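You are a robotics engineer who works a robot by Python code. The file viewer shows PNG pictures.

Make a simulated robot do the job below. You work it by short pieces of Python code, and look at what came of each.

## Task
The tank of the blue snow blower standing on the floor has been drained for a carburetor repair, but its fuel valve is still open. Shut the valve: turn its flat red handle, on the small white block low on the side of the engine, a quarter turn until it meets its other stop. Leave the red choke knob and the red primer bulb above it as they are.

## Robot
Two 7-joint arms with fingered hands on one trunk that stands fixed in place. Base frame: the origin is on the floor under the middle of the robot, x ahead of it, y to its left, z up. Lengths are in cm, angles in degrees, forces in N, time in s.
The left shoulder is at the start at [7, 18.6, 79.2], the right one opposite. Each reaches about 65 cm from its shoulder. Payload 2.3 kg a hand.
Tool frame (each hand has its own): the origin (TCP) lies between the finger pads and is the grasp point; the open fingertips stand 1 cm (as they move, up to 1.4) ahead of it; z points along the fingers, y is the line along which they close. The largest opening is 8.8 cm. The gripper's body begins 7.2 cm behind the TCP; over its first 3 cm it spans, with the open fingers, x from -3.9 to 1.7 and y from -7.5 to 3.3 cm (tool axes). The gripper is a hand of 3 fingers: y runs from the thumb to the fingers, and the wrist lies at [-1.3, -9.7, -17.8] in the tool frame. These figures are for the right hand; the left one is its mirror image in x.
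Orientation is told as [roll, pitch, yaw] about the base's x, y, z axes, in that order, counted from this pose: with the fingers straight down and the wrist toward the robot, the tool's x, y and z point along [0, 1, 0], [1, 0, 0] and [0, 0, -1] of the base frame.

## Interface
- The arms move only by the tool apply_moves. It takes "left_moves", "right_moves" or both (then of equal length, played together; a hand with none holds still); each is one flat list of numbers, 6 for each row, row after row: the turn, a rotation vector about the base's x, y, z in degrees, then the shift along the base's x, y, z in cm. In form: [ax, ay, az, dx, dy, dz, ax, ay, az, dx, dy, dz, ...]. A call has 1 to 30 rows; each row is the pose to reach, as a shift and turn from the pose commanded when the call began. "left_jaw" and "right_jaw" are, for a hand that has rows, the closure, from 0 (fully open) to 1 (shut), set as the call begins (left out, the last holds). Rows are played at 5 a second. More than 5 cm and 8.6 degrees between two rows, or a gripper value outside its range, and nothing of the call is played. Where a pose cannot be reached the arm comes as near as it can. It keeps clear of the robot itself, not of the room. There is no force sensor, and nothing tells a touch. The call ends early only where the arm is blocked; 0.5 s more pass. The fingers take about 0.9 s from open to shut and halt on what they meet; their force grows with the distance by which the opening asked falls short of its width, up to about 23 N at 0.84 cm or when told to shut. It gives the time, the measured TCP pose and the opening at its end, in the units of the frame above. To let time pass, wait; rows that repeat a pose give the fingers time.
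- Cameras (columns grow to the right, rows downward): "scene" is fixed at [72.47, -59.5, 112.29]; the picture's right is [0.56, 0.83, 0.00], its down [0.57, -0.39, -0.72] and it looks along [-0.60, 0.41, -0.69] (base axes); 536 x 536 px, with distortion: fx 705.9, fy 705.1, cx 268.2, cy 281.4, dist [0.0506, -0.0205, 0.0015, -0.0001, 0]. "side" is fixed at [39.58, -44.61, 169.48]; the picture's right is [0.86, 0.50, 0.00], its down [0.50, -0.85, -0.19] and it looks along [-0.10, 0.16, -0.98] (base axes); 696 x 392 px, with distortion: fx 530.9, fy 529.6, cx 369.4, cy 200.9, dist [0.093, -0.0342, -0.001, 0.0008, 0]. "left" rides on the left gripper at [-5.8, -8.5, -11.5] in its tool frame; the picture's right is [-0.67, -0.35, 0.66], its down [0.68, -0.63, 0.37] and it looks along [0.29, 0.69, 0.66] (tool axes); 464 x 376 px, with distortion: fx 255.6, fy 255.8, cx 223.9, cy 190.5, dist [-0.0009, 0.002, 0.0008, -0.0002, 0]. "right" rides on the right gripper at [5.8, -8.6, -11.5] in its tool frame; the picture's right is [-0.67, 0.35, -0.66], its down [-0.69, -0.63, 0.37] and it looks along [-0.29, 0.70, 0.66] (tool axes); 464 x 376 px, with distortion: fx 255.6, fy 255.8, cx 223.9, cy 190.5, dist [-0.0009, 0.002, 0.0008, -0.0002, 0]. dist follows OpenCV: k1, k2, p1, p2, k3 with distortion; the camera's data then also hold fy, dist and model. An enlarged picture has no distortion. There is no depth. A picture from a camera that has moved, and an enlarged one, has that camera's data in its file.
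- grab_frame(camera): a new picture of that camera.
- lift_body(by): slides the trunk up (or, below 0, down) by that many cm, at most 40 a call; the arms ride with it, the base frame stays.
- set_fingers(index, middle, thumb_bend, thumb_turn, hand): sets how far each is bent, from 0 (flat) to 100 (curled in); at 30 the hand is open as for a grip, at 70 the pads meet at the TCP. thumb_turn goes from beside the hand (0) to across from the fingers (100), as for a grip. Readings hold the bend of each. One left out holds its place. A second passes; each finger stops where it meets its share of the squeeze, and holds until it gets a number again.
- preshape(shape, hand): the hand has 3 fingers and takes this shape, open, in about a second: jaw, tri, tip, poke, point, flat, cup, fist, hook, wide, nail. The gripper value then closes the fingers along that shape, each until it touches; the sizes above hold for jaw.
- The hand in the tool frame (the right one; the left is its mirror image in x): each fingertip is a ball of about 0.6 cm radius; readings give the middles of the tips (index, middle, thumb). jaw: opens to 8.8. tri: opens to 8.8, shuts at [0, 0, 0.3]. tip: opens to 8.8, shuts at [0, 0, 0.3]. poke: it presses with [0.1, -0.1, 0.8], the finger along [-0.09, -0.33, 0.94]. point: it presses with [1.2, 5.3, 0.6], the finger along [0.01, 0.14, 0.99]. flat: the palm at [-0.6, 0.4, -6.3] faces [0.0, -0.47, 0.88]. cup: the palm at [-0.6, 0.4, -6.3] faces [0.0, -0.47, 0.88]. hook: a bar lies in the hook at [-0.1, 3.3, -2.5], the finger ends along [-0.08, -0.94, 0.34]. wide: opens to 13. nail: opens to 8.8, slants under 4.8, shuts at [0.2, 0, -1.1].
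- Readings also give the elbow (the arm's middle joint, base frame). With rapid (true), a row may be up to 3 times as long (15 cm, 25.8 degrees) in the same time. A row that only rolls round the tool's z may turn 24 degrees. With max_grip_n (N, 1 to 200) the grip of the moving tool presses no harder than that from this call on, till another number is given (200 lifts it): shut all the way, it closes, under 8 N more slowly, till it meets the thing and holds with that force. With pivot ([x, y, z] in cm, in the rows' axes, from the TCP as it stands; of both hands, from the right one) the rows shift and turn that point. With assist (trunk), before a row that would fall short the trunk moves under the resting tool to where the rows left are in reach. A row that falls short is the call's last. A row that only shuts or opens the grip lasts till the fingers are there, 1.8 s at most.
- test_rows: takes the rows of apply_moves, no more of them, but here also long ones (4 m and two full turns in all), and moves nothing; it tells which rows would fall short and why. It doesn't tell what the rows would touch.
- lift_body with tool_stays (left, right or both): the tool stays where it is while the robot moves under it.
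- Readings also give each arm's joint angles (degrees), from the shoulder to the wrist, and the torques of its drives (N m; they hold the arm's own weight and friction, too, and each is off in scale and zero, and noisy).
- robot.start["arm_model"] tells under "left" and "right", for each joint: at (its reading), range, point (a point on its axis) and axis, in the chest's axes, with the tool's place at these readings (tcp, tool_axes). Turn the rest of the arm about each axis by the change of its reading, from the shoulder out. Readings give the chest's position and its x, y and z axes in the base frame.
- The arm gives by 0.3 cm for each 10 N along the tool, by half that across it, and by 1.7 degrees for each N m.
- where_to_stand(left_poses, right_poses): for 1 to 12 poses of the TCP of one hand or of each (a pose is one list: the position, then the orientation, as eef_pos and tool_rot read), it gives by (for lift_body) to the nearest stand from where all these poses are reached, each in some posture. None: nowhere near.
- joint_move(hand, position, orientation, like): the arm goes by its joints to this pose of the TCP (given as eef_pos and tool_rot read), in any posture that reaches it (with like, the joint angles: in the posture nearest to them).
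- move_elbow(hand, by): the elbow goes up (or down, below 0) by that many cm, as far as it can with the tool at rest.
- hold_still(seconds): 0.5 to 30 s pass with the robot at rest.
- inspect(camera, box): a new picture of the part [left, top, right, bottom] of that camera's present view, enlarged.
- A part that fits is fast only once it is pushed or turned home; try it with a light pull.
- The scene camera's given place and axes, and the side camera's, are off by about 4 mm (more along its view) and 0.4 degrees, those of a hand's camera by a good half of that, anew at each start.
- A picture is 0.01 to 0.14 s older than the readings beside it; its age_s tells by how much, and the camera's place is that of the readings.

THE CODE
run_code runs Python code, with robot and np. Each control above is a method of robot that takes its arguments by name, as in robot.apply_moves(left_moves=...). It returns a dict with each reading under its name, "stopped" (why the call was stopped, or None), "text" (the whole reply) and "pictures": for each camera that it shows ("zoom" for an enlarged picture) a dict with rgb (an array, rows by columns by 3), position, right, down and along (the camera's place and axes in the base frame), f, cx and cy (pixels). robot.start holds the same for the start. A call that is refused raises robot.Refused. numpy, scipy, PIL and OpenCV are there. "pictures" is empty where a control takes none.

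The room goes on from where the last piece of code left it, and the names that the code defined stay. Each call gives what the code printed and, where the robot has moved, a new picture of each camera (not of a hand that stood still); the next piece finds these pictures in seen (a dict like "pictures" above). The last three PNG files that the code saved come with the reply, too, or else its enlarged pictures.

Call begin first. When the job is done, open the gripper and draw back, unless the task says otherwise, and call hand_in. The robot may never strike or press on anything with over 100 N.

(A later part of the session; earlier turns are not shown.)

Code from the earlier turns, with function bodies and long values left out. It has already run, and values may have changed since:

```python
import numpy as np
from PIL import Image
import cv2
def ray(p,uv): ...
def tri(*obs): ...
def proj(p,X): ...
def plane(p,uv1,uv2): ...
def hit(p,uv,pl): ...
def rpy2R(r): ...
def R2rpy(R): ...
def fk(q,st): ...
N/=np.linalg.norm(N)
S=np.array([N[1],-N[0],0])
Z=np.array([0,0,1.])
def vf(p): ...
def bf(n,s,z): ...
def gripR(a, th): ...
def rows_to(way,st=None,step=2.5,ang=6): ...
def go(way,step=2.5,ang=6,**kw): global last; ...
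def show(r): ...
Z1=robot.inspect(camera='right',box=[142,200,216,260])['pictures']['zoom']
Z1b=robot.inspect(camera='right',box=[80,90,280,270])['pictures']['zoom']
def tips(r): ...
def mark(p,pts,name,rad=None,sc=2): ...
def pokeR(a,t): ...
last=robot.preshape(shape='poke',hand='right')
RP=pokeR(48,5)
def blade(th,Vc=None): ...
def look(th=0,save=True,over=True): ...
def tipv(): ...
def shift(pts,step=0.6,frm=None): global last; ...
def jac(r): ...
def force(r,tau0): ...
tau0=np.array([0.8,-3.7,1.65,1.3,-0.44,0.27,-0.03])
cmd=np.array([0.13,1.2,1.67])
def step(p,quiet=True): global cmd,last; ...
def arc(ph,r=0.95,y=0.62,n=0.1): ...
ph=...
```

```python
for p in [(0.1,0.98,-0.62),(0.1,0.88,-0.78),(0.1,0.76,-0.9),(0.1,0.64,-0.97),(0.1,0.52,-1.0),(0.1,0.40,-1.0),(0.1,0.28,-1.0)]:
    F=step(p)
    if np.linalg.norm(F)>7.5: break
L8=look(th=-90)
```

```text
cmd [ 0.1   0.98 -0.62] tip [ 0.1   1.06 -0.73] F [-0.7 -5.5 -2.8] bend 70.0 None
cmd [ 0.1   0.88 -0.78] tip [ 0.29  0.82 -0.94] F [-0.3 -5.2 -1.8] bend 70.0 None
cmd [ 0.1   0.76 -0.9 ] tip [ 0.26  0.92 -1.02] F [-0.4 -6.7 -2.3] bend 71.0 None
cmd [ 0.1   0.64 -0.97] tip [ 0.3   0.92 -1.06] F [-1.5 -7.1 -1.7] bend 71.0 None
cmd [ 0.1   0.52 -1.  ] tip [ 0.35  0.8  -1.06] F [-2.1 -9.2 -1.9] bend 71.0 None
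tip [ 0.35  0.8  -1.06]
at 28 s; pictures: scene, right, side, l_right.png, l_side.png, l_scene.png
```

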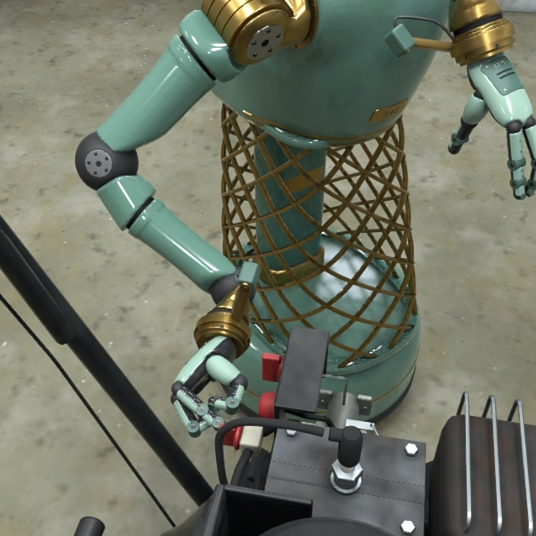

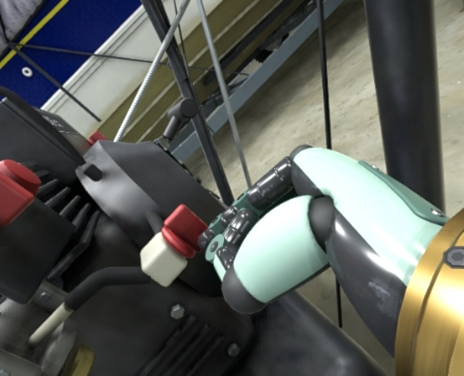

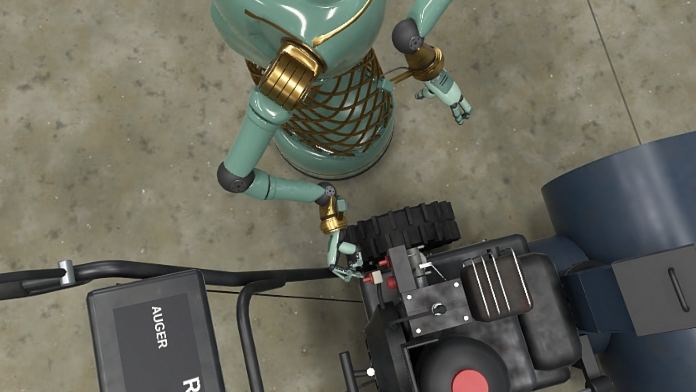

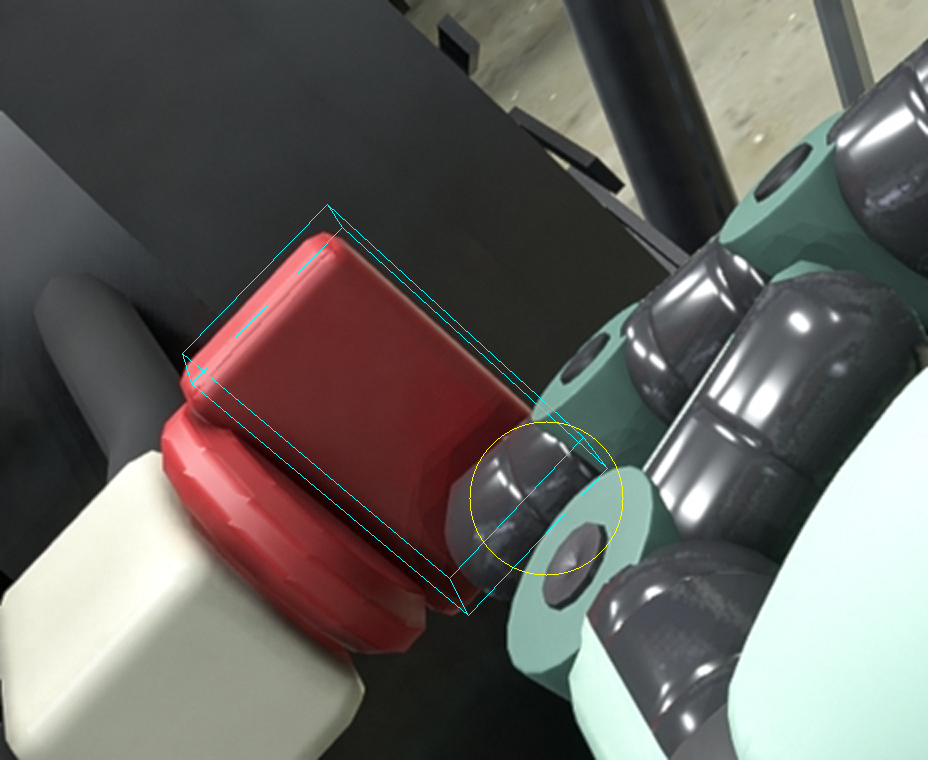

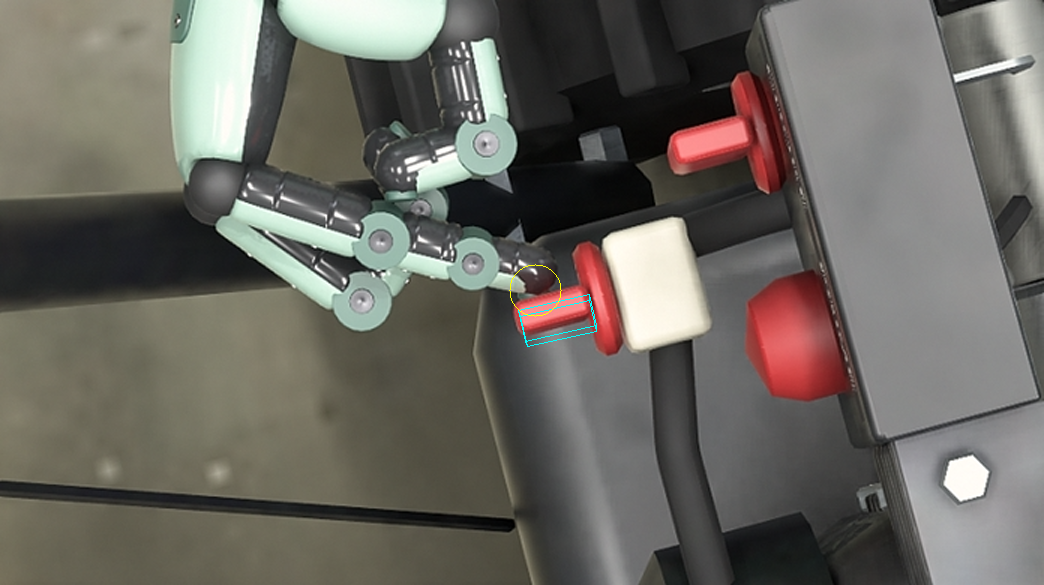

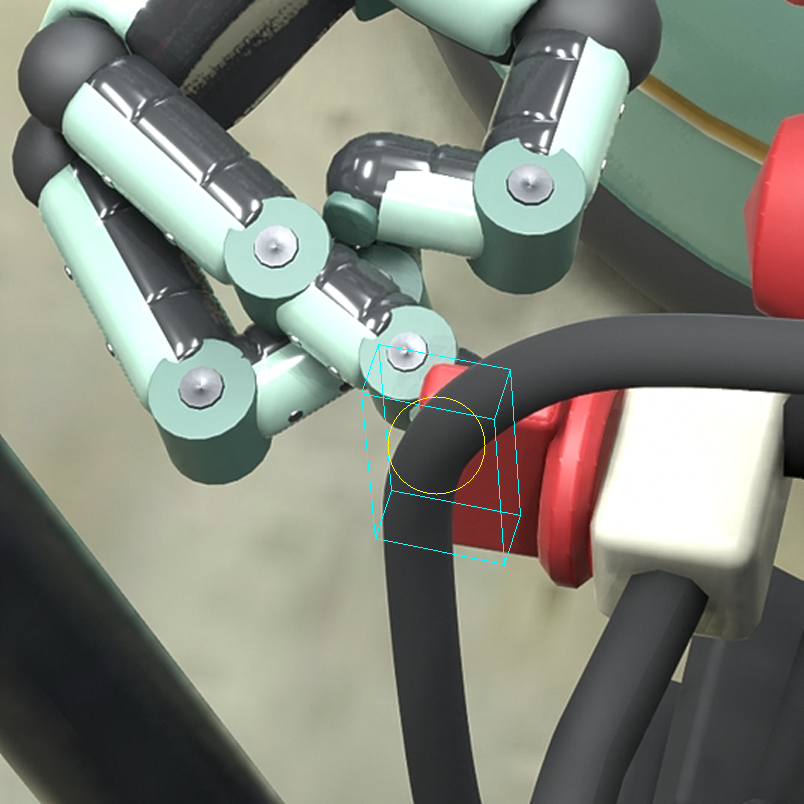

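```python
box=[358,266,390,290]
def zz(): 
    return robot.inspect(camera='side',box=box)['pictures']['zoom']['rgb'], robot.inspect(camera='scene',box=[215,410,270,465])['pictures']['zoom']['rgb']
A0,B0=zz()
F=step((0.05,0.40,-1.0))
A1,B1=zz()
Image.fromarray(np.vstack([A0,A1])).save('cmpA.png');Image.fromarray(np.hstack([B0,B1])).save('cmpB.png')
```

```text
cmd [ 0.05  0.4  -1.  ] tip [ 0.35  0.78 -1.09] F [-3.4 -9.3 -1.9] bend 72.0 None
at 28 s; pictures: scene, side, cmpA.png, cmpB.png
```

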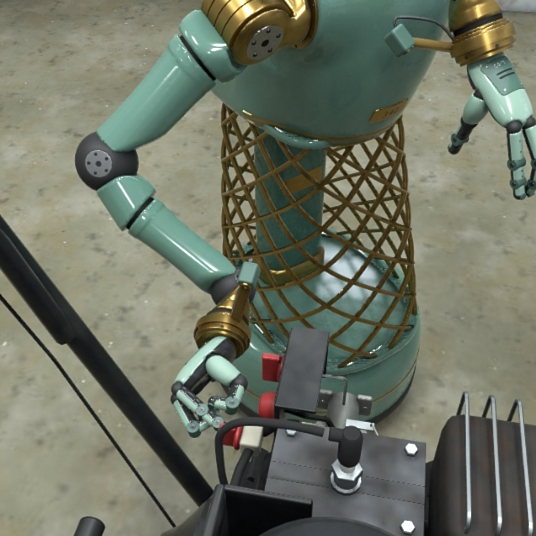

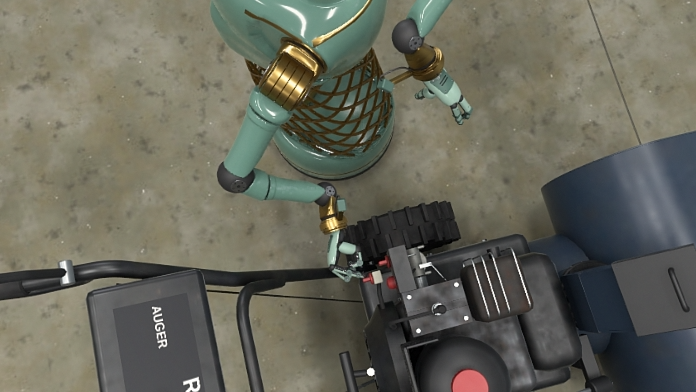

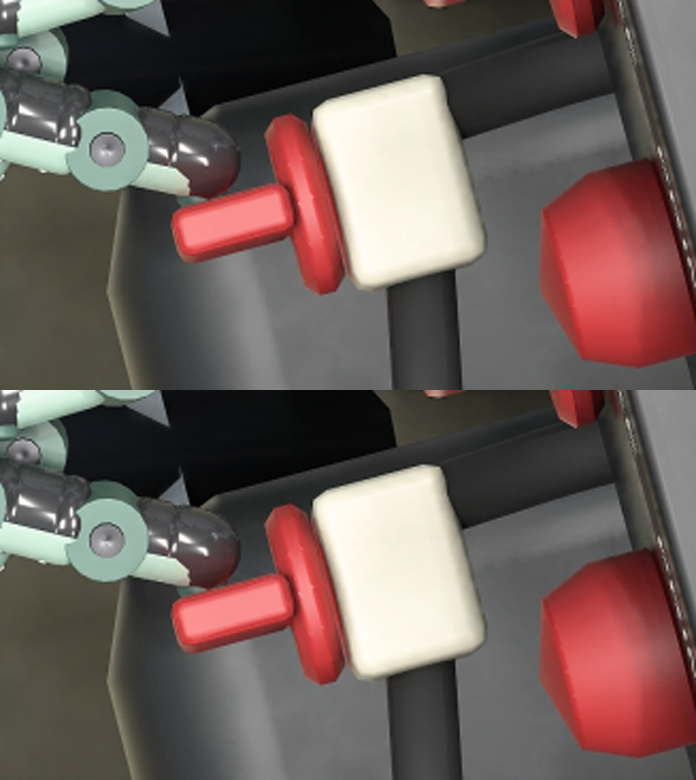

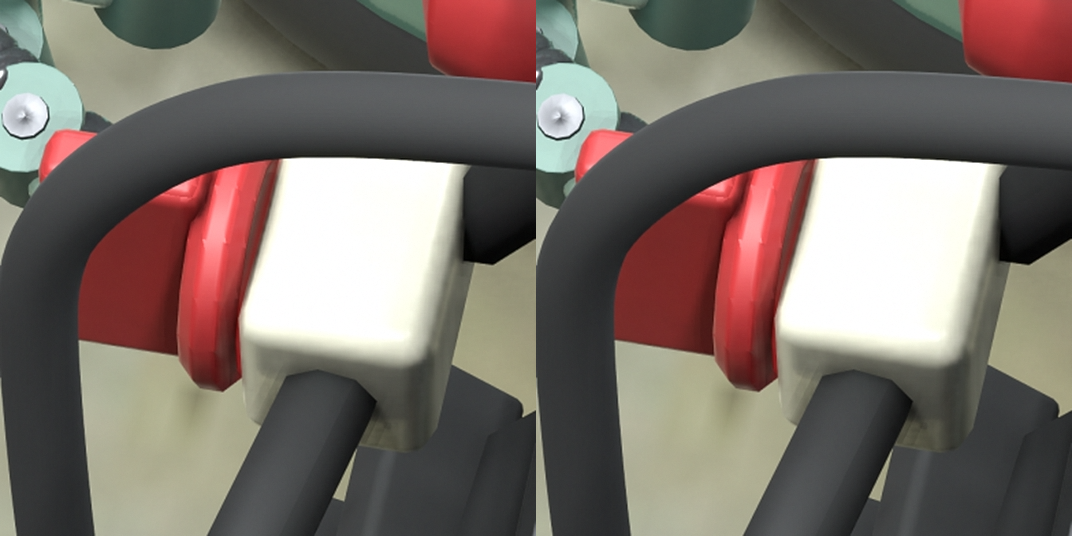

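```python
step((0.3,1.9,-1.0))
step((2.5,3.6,-0.6))
A2,B2=zz()
Image.fromarray(np.vstack([A1,A2])).save('cmpA.png')
L9=look(th=-90,over=False)
Image.fromarray(np.vstack([A1,A2])).save('cmpA.png')
```

```text
cmd [ 0.3  1.9 -1. ] tip [ 1.06  0.99 -1.45] F [0.1 0.5 0.1] bend 62.0 None
cmd [ 2.5  3.6 -0.6] tip [ 2.54  3.63 -0.6 ] F [0.7 0.8 0.3] bend 71.0 None
tip [ 2.54  3.63 -0.6 ]
at 33 s; pictures: scene, right, side, l_side.png, l_scene.png, cmpA.png
```

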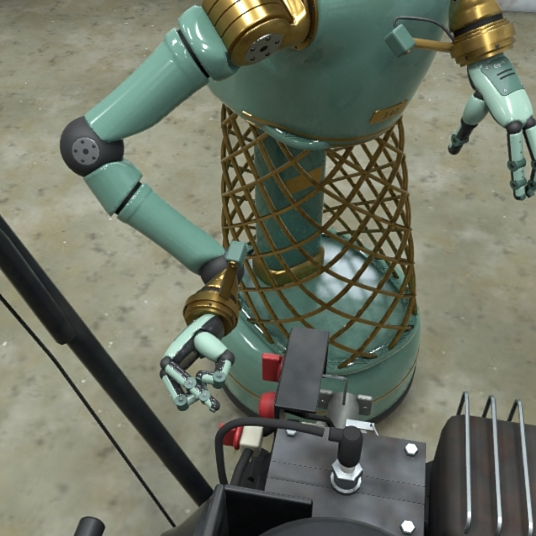

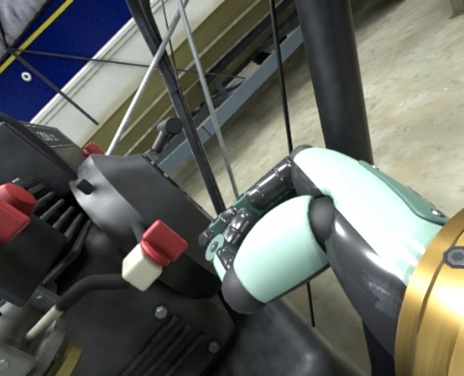

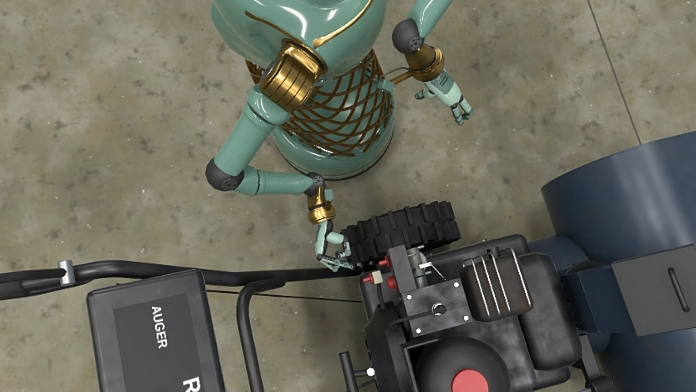

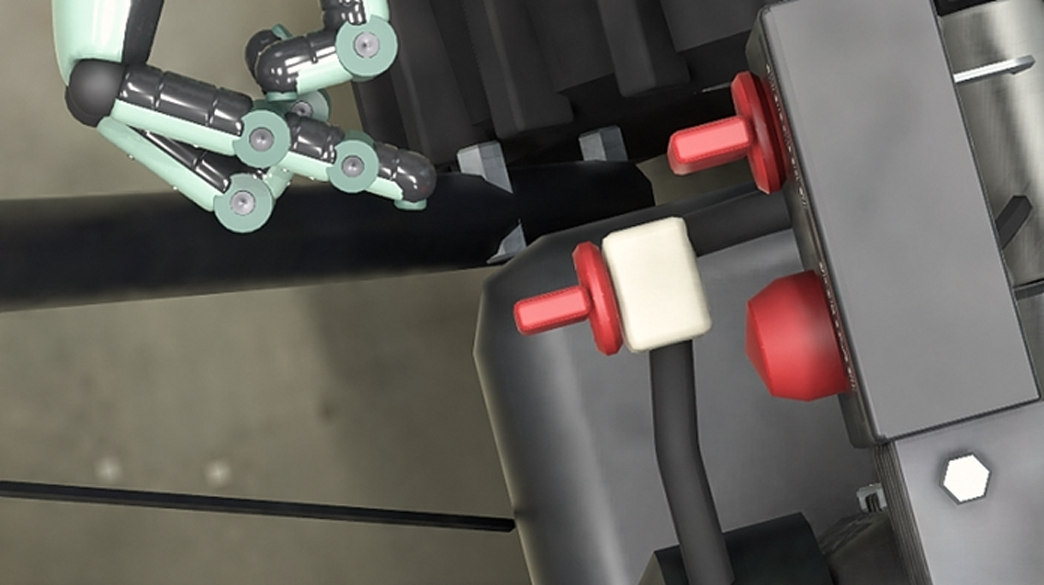

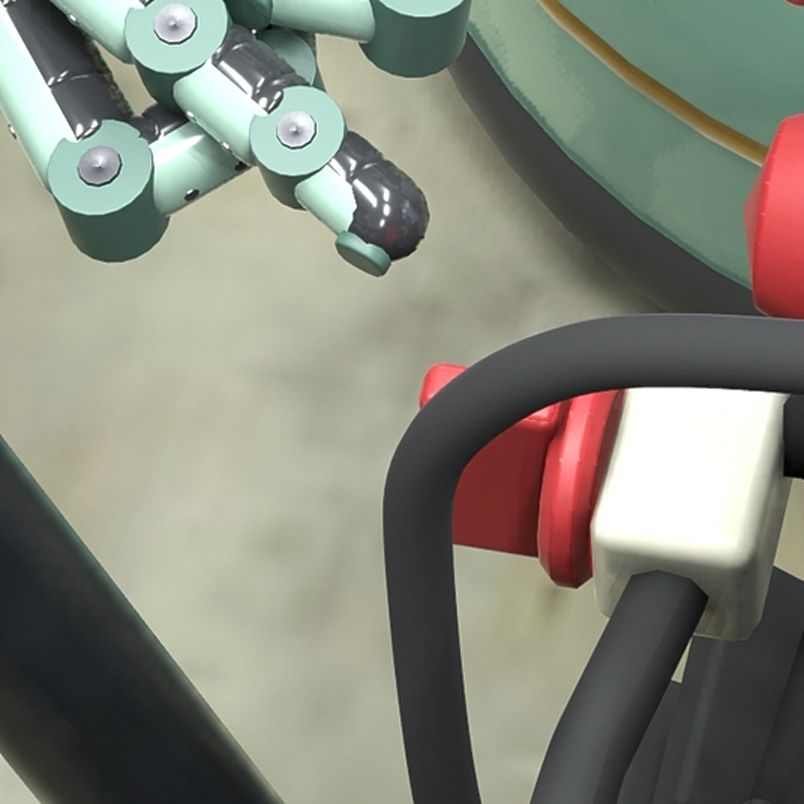

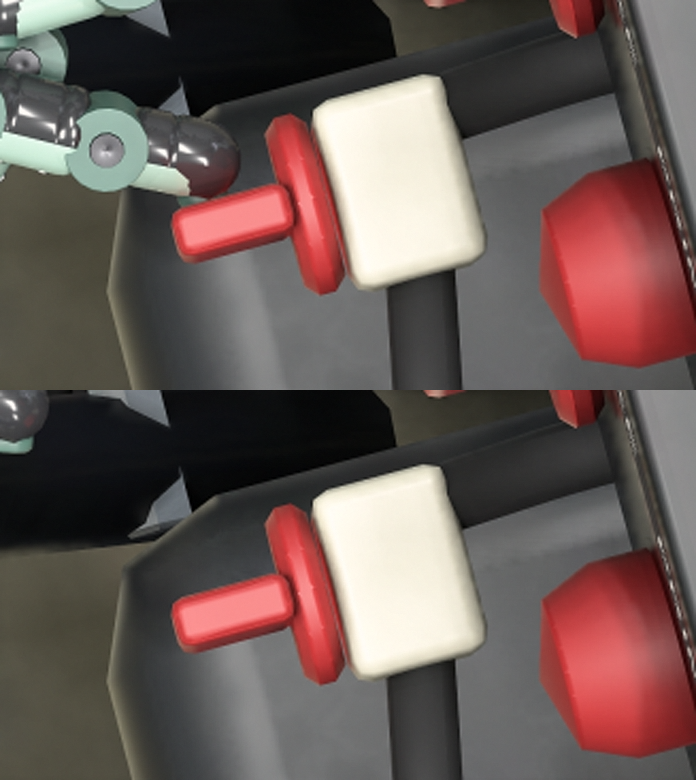

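```python
r=go([(bf(4.5,7,4),RP),(np.array([28.88,-39.49,59.91]),gripR(45,80))],step=2,ang=5)
last=robot.preshape(shape='jaw',hand='right');show(last)
Z2=robot.inspect(camera='right',box=[142,200,216,260])['pictures']['zoom']
Z2b=robot.inspect(camera='right',box=[80,90,280,270])['pictures']['zoom']
Image.fromarray(np.hstack([Z1b['rgb'],Z2b['rgb']])).save('ba.png')
Image.fromarray(cv2.resize(Z2['rgb'],None,fx=2,fy=2,interpolation=cv2.INTER_CUBIC)).save('z2.png')
```

```text
t 36.4 stopped None tcp [28.75, -39.51, 59.88] [5.   6.44 6.78] rot [44.6, -10.0, -46.9] w 0.0
 q [122.1, 37.4, -61.6, 127.5, -58.9, 96.8, 66.1] tau [3.16, -2.79, -1.32, -0.27, 0.16, 0.47, 0.06] chest [0.26, -0.32, 78.94]
 elbow [ 6.42 14.93 33.86] wrist [18.58 18.08 16.72] bend [71.0, 93.0, 100.0, 100.0] tips [[0.22, 0.05, 0.26], [-0.75, -0.31, -4.08], [0.54, -0.12, -3.52]]
t 37.3 stopped None tcp [28.8, -39.51, 59.92] [4.96 6.41 6.82] rot [44.9, -10.1, -47.0] w 8.05
 q [122.1, 37.3, -61.6, 127.5, -58.8, 96.8, 66.2] tau [2.79, -2.16, -1.14, -0.44, 0.11, 0.54, 0.03] chest [0.26, -0.32, 78.94]
 elbow [ 6.38 14.94 33.87] wrist [18.56 18.06 16.73] bend [33.0, 34.0, 35.0, 98.0] tips [[0.42, 4.53, 0.38], [-1.0, 4.63, 0.31], [-0.01, -4.65, 0.19]]
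at 37 s; pictures: scene, right, side, ba.png, z2.png
```

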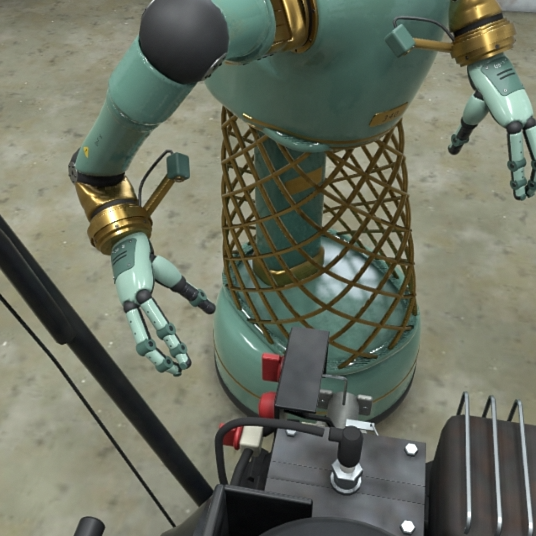

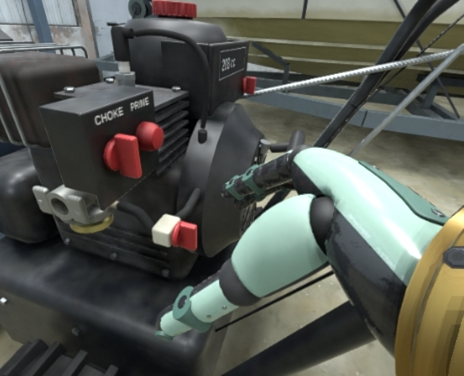

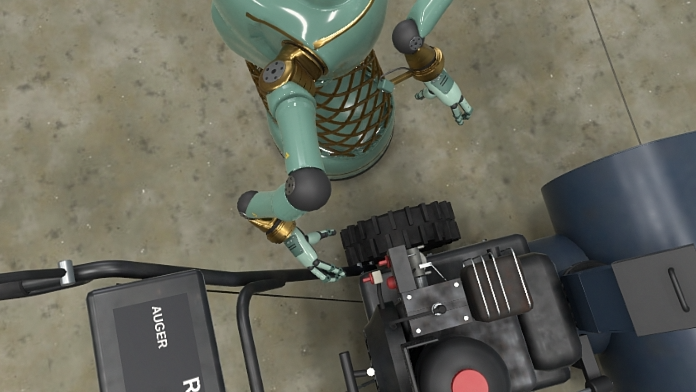

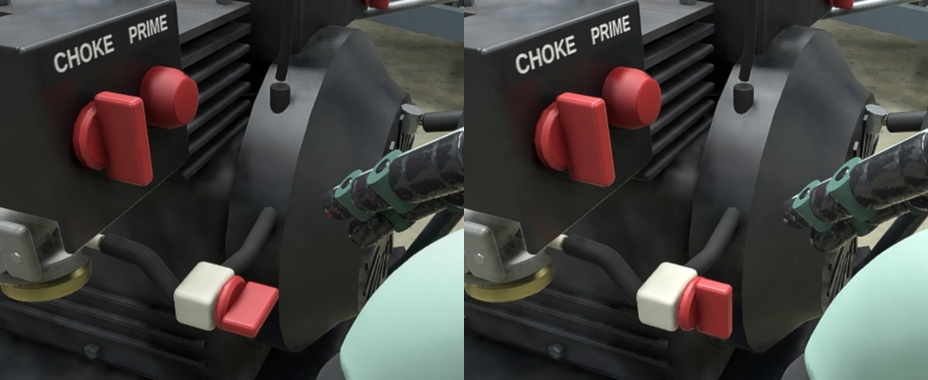

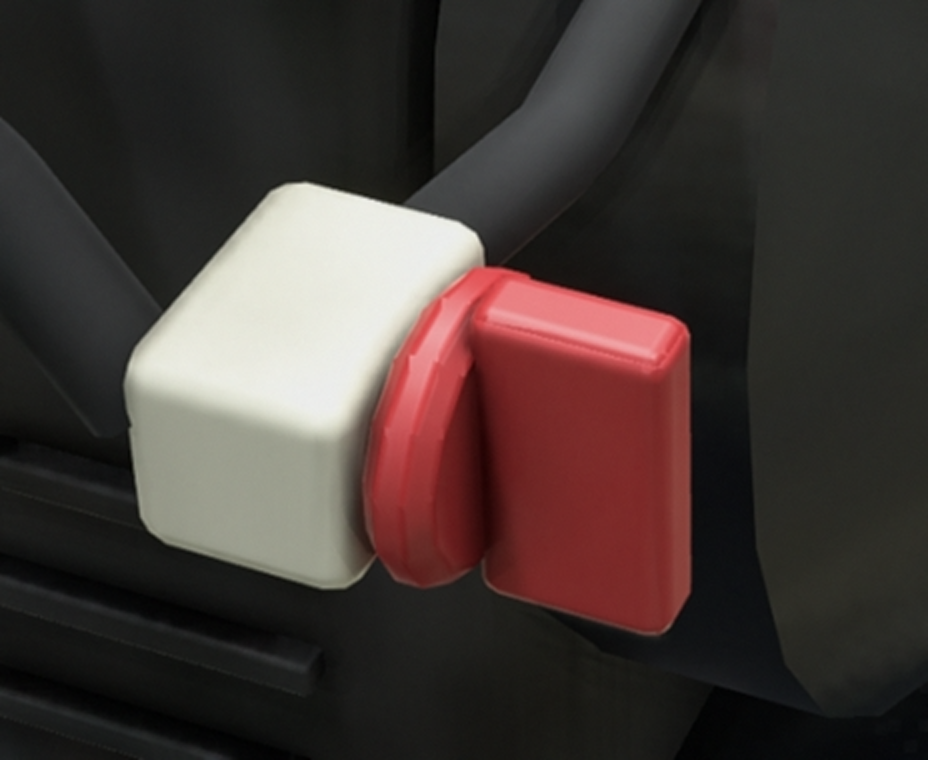

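```python
def edge_angle(p,uvs):
    _,n=plane(p,uvs[0],uvs[-1])
    d=np.cross(n,N);d/=np.linalg.norm(d)
    return np.degrees(np.arctan2(-d@Z,d@S))%180
im=Z2['rgb'].astype(float);red=im[...,0]-im[...,1]
pts=[]
for v in range(178,290,2):
    row=red[v];i=np.max(np.where(row[:380]>35)[0]);t=(row[i]-35)/(row[i]-row[i+1]);pts.append((i+t,v))
pts=np.array(pts);c=np.polyfit(pts[:,1],pts[:,0],1)
print('after',edge_angle(Z2,[(np.polyval(c,180),180),(np.polyval(c,290),290)]),c)
im=Z1['rgb'].astype(float);red=im[...,0]-im[...,1];pts=[]
for v in range(205,300,2):
    row=red[v];i=np.max(np.where(row[:400]>35)[0]);t=(row[i]-35)/(row[i]-row[i+1]);pts.append((i+t,v))
pts=np.array(pts);c=np.polyfit(pts[:,1],pts[:,0],1)
print('before',edge_angle(Z1,[(np.polyval(c,205),205),(np.polyval(c,300),300)]),c)
im=Z2b['rgb'].astype(float);red=im[...,0]-im[...,1];pts=[]
for v in range(135,178,1):
    row=red[v];i=np.max(np.where(row[:160]>35)[0]);t=(row[i]-35)/(row[i]-row[i+1]);pts.append((i+t,v))
pts=np.array(pts);c=np.polyfit(pts[:,1],pts[:,0],1)
print('choke',edge_angle(Z2b,[(np.polyval(c,135),135),(np.polyval(c,178),178)]),c)
```

```text
after 90.21179137377642 [4.16507068e-03 3.43934709e+02]
before 5.535953529304351 [ -0.59992806 493.68072813]
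choke 89.94908690330637 [  0.13361685 127.57069085]
at 37 s; pictures: none, as the robot has not moved
```

```python
im=Z1['rgb'].astype(float).mean(2);pts=[]
for v in range(112,165):
    row=im[v];i=np.min(np.where(row[60:]>120)[0])+60;t=(row[i]-120)/(row[i]-row[i-1]);pts.append((i-t,v))
pts=np.array(pts);c=np.polyfit(pts[:,1],pts[:,0],1)
print('block edge',edge_angle(Z1,[(np.polyval(c,112),112),(np.polyval(c,165),165)]),c)
r=go([(bf(7,12,17),gripR(60,85))],step=2,ang=5,right_jaw=0)
r=robot.hold_still(seconds=1.5);last=r;show(r)
A3,B3=zz()
Image.fromarray(np.vstack([A2,A3])).save('cmpA.png')
```

```text
block edge 3.6003421852436475 [ -0.85869635 218.68618943]
t 39.1 stopped None tcp [23.71, -37.17, 69.97] [ 7.09 11.59 16.87] rot [30.1, -5.0, -46.9] w 8.67
 q [132.9, 9.0, -98.5, 144.2, -83.0, 95.3, 78.7] tau [2.51, -1.17, -1.24, -1.13, 0.27, 0.42, -0.01] chest [0.14, -0.31, 79.2]
 elbow [-0.92 21.35 41.45] wrist [17.46 22.83 30.88] bend [33.0, 30.0, 33.0, 98.0] tips [[0.47, 4.59, 0.39], [-0.99, 4.99, 0.3], [0.03, -5.02, 0.05]]
t 40.6 stopped None tcp [23.72, -37.14, 69.96] [ 7.07 11.61 16.86] rot [30.0, -5.0, -46.7] w 8.67
 q [132.9, 9.0, -98.5, 144.2, -83.0, 95.4, 78.7] tau [2.52, -1.76, -1.42, -1.23, 0.21, 0.38, 0.03] chest [0.14, -0.3, 79.2]
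 elbow [-0.92 21.35 41.45] wrist [17.45 22.84 30.88] bend [33.0, 30.0, 33.0, 98.0] tips [[0.47, 4.59, 0.39], [-0.99, 4.99, 0.3], [0.03, -5.02, 0.05]]
at 41 s; pictures: scene, right, side, cmpA.png
```

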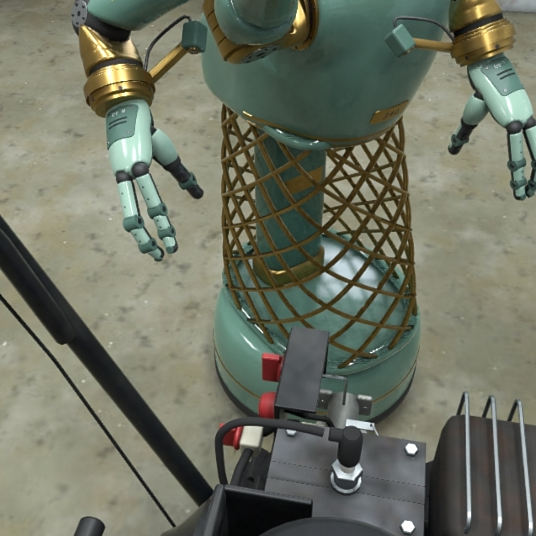

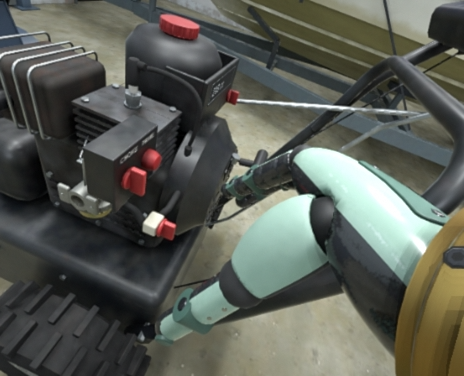

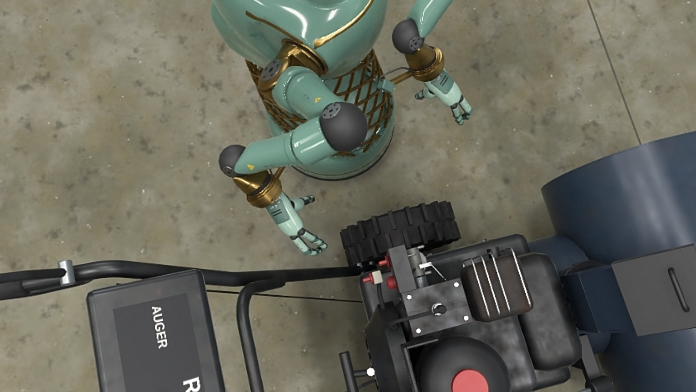

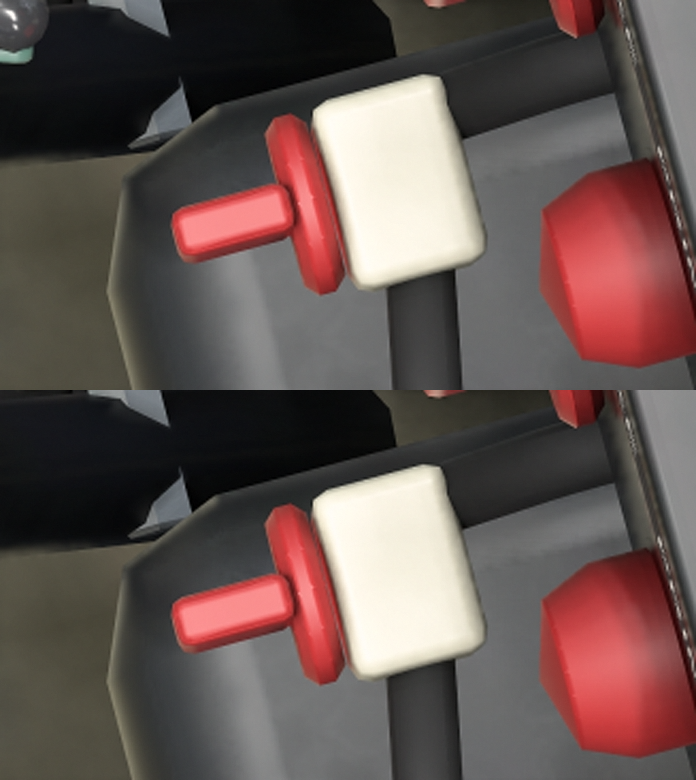

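Request:
hand_in()

```text
Handed in.
```

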